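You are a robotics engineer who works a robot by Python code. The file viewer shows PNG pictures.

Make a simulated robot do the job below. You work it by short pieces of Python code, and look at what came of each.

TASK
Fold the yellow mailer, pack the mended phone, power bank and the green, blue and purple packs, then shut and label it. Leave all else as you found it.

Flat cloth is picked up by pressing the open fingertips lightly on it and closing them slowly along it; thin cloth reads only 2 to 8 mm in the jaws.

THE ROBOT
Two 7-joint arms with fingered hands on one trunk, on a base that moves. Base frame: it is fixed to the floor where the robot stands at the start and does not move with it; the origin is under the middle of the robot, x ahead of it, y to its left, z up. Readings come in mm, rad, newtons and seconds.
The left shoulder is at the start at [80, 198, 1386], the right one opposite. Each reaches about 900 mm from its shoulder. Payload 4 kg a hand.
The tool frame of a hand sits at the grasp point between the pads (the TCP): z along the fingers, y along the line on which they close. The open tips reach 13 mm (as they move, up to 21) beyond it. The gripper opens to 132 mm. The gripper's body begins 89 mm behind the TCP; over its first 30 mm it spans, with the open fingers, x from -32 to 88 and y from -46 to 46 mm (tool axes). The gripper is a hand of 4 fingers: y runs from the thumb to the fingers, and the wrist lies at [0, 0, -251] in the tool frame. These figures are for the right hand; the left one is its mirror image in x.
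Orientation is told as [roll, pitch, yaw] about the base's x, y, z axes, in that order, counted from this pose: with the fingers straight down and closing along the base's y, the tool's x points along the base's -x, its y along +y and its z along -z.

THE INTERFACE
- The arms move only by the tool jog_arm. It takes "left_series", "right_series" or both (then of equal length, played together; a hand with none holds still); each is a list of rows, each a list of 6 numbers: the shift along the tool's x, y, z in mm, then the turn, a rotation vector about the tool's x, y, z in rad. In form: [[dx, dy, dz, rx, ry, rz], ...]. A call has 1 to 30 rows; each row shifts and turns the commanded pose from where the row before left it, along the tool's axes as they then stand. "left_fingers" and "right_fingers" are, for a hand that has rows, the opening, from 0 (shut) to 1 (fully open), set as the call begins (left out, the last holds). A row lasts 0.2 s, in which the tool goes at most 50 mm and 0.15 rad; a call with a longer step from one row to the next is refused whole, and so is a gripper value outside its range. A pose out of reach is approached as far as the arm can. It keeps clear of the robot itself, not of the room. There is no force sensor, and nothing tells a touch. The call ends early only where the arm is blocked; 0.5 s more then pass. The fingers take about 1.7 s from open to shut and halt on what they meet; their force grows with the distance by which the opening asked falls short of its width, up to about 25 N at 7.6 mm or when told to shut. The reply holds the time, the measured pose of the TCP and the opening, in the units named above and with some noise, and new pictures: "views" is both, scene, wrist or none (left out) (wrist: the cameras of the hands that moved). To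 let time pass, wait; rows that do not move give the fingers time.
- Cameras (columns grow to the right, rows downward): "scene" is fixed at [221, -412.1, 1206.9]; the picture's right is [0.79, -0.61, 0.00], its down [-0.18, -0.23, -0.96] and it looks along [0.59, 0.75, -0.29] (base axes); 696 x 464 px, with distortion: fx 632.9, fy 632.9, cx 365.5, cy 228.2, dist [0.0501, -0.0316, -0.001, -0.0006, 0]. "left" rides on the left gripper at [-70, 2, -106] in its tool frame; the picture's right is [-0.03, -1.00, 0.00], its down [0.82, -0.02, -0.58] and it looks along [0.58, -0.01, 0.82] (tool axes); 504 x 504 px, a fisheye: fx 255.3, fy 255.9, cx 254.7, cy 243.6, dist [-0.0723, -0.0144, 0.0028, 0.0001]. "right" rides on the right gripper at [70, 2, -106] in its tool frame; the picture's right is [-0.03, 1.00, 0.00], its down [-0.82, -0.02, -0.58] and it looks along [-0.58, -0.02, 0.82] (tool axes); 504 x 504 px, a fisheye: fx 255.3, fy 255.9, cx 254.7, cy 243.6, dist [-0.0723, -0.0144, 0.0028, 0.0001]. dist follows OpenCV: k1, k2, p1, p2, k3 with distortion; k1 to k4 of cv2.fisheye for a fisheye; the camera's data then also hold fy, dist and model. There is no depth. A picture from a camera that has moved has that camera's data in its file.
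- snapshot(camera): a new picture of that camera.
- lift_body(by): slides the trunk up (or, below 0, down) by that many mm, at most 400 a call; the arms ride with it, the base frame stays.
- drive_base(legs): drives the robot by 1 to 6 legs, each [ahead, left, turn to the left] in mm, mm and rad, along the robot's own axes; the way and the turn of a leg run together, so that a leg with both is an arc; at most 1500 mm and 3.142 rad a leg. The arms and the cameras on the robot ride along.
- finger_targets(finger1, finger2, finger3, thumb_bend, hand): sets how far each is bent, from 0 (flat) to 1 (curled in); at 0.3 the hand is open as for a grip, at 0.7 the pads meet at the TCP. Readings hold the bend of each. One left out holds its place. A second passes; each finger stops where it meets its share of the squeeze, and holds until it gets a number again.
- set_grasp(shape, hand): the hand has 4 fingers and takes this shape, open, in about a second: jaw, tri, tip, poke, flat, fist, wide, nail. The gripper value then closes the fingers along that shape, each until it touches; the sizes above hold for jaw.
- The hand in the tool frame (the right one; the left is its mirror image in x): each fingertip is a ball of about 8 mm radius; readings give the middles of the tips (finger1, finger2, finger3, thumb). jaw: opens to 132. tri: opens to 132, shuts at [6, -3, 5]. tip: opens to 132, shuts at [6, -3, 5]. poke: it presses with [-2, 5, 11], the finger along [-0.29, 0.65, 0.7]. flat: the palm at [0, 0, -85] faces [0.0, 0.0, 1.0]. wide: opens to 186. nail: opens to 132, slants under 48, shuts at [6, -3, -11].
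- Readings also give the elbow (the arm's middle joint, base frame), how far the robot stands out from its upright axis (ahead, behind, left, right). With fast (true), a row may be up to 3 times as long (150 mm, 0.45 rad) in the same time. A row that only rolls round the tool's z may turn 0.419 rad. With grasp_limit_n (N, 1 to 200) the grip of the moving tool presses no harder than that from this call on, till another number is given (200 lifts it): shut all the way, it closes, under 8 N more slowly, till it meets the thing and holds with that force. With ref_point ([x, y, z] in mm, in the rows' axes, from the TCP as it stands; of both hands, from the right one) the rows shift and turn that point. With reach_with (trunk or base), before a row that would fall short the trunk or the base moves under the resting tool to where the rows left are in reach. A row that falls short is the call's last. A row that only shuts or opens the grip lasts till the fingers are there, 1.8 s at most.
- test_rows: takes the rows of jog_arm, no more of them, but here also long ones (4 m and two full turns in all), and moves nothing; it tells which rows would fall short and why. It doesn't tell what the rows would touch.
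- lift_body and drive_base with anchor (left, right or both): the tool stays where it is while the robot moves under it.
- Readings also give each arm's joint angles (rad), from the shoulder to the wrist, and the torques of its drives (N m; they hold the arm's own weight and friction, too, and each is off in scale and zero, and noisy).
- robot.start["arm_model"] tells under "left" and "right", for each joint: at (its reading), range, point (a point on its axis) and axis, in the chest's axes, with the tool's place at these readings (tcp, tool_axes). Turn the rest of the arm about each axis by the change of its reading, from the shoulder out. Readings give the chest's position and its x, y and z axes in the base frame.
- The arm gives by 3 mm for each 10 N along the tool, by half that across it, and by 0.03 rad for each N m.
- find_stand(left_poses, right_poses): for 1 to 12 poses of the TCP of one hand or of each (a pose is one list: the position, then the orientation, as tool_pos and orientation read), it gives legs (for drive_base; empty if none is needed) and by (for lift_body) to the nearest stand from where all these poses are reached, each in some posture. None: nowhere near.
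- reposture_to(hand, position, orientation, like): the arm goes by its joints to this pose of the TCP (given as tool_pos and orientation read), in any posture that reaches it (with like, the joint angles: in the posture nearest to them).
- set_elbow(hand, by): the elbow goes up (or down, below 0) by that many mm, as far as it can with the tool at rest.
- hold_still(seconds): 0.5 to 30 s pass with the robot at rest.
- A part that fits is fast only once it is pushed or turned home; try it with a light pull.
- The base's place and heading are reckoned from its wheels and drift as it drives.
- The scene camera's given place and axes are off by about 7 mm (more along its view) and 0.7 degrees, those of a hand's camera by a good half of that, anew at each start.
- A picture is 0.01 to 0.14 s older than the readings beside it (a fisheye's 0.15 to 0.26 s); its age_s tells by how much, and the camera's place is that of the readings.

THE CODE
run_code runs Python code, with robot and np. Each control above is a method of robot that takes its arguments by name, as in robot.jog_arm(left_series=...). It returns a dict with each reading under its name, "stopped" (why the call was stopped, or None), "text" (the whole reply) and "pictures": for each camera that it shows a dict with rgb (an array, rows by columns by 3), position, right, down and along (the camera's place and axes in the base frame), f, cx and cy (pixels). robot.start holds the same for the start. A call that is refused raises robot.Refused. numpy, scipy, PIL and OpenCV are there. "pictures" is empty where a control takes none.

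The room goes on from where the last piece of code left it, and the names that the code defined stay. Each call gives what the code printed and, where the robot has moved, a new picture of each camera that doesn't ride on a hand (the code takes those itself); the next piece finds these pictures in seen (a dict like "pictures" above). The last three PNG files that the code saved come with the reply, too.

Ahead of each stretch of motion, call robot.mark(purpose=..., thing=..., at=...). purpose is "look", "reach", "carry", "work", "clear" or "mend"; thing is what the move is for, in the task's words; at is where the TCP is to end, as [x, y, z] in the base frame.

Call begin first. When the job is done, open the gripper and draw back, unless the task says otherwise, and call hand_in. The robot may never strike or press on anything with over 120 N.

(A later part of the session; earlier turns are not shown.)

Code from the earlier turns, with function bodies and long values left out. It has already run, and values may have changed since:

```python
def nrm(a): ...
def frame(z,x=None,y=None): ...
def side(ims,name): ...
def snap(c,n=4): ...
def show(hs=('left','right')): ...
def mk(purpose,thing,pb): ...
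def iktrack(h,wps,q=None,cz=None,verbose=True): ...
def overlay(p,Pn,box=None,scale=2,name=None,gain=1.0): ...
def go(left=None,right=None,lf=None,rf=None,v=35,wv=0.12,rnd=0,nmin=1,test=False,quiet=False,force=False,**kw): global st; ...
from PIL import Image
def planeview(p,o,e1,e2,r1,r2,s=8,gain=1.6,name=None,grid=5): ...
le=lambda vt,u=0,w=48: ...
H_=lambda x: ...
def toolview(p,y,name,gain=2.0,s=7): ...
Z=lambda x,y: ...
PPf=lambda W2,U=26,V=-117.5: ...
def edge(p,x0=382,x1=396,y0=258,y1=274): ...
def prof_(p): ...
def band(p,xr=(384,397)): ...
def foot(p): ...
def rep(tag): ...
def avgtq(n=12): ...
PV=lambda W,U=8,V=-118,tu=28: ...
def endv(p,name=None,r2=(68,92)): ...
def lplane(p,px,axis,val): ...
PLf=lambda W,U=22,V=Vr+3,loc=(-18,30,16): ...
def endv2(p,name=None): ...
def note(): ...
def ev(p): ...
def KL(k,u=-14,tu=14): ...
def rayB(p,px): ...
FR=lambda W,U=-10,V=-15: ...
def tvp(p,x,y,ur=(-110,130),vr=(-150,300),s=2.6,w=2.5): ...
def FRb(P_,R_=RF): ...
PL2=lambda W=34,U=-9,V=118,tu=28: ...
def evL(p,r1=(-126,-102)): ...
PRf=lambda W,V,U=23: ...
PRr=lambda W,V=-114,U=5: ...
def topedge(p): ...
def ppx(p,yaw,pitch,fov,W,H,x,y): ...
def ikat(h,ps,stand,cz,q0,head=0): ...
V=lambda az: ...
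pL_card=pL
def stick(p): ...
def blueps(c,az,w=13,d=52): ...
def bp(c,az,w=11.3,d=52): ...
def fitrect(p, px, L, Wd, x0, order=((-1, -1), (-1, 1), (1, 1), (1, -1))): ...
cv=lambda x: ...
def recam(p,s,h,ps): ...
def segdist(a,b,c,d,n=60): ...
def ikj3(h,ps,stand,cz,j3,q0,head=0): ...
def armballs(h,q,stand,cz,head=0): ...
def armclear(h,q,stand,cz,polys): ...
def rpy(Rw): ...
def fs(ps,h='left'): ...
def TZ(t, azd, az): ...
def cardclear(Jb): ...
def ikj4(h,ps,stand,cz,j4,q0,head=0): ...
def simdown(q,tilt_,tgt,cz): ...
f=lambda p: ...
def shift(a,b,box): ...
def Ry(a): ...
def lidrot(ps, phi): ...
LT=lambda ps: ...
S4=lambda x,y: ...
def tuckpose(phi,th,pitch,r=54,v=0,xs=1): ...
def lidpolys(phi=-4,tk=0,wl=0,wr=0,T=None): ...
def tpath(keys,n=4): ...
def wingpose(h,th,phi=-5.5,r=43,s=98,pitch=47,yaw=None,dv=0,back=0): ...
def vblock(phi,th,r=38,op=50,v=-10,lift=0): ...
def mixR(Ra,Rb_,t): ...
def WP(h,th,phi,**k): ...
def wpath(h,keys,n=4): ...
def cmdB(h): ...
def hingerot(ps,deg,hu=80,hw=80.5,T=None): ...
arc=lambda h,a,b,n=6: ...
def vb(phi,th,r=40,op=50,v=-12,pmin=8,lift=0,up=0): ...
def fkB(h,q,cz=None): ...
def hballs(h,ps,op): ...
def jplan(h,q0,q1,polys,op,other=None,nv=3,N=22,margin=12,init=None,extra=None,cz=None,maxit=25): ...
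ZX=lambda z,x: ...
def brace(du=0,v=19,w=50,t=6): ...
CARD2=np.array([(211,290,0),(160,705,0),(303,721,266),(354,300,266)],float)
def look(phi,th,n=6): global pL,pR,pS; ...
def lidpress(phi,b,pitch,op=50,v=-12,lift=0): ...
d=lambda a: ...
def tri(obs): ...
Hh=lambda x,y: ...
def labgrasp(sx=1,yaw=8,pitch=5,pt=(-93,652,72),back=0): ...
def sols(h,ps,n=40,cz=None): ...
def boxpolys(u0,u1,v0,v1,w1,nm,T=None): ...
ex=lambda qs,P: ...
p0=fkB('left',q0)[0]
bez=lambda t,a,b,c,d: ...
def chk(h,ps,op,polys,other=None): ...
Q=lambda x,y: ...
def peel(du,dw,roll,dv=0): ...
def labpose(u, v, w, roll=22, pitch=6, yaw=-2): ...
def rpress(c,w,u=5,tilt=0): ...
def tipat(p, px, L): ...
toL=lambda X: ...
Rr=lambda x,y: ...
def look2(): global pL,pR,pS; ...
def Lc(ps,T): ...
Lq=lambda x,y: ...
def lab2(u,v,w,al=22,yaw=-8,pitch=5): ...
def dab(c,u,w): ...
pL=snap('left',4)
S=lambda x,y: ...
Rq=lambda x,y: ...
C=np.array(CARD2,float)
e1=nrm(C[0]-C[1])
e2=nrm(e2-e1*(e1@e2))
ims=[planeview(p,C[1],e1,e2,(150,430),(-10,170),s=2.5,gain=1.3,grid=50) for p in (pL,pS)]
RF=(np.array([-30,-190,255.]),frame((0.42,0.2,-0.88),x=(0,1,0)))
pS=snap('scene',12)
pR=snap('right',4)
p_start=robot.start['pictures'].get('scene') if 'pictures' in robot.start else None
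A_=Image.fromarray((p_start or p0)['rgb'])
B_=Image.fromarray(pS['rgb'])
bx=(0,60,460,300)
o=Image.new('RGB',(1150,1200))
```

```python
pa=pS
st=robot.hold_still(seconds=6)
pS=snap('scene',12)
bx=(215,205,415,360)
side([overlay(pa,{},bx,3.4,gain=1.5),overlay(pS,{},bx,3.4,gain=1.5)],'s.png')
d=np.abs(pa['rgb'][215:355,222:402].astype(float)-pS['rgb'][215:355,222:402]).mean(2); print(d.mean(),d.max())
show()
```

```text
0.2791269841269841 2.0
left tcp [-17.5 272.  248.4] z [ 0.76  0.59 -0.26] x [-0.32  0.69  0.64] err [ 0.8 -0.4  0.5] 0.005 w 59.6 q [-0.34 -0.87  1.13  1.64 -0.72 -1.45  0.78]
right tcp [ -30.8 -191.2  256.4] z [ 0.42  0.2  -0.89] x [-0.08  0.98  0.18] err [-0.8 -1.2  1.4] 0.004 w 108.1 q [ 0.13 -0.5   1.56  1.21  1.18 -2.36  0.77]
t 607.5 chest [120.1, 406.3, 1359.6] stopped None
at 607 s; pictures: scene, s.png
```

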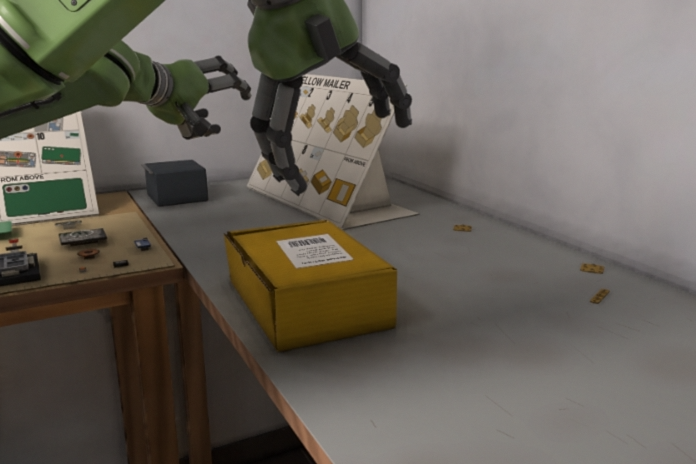

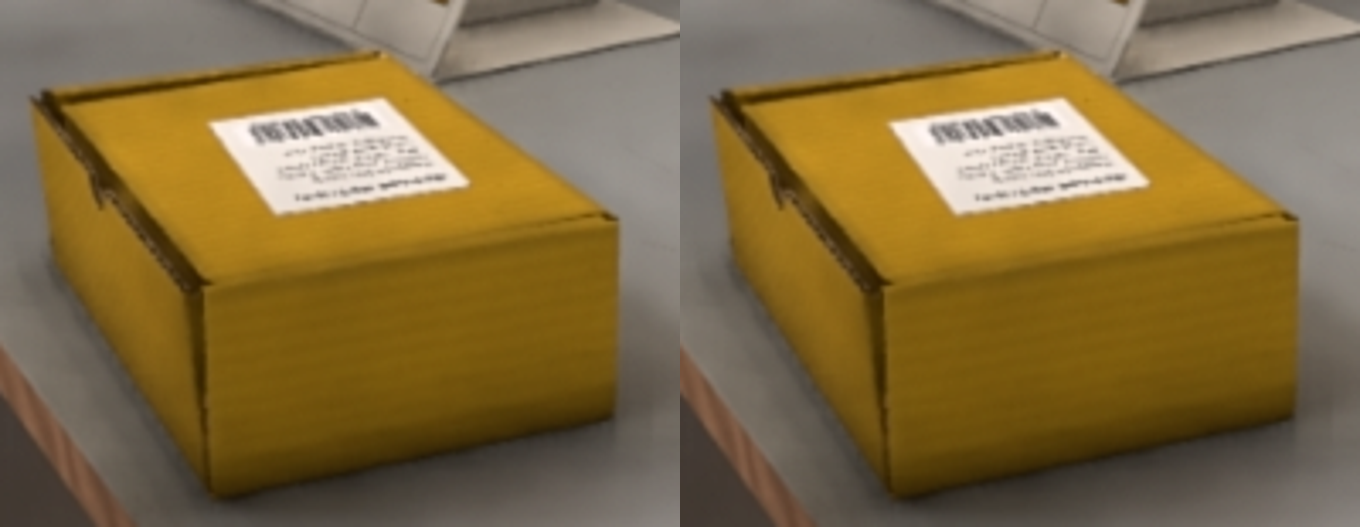

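Request:
hand_in()

```text
Handed in.
```

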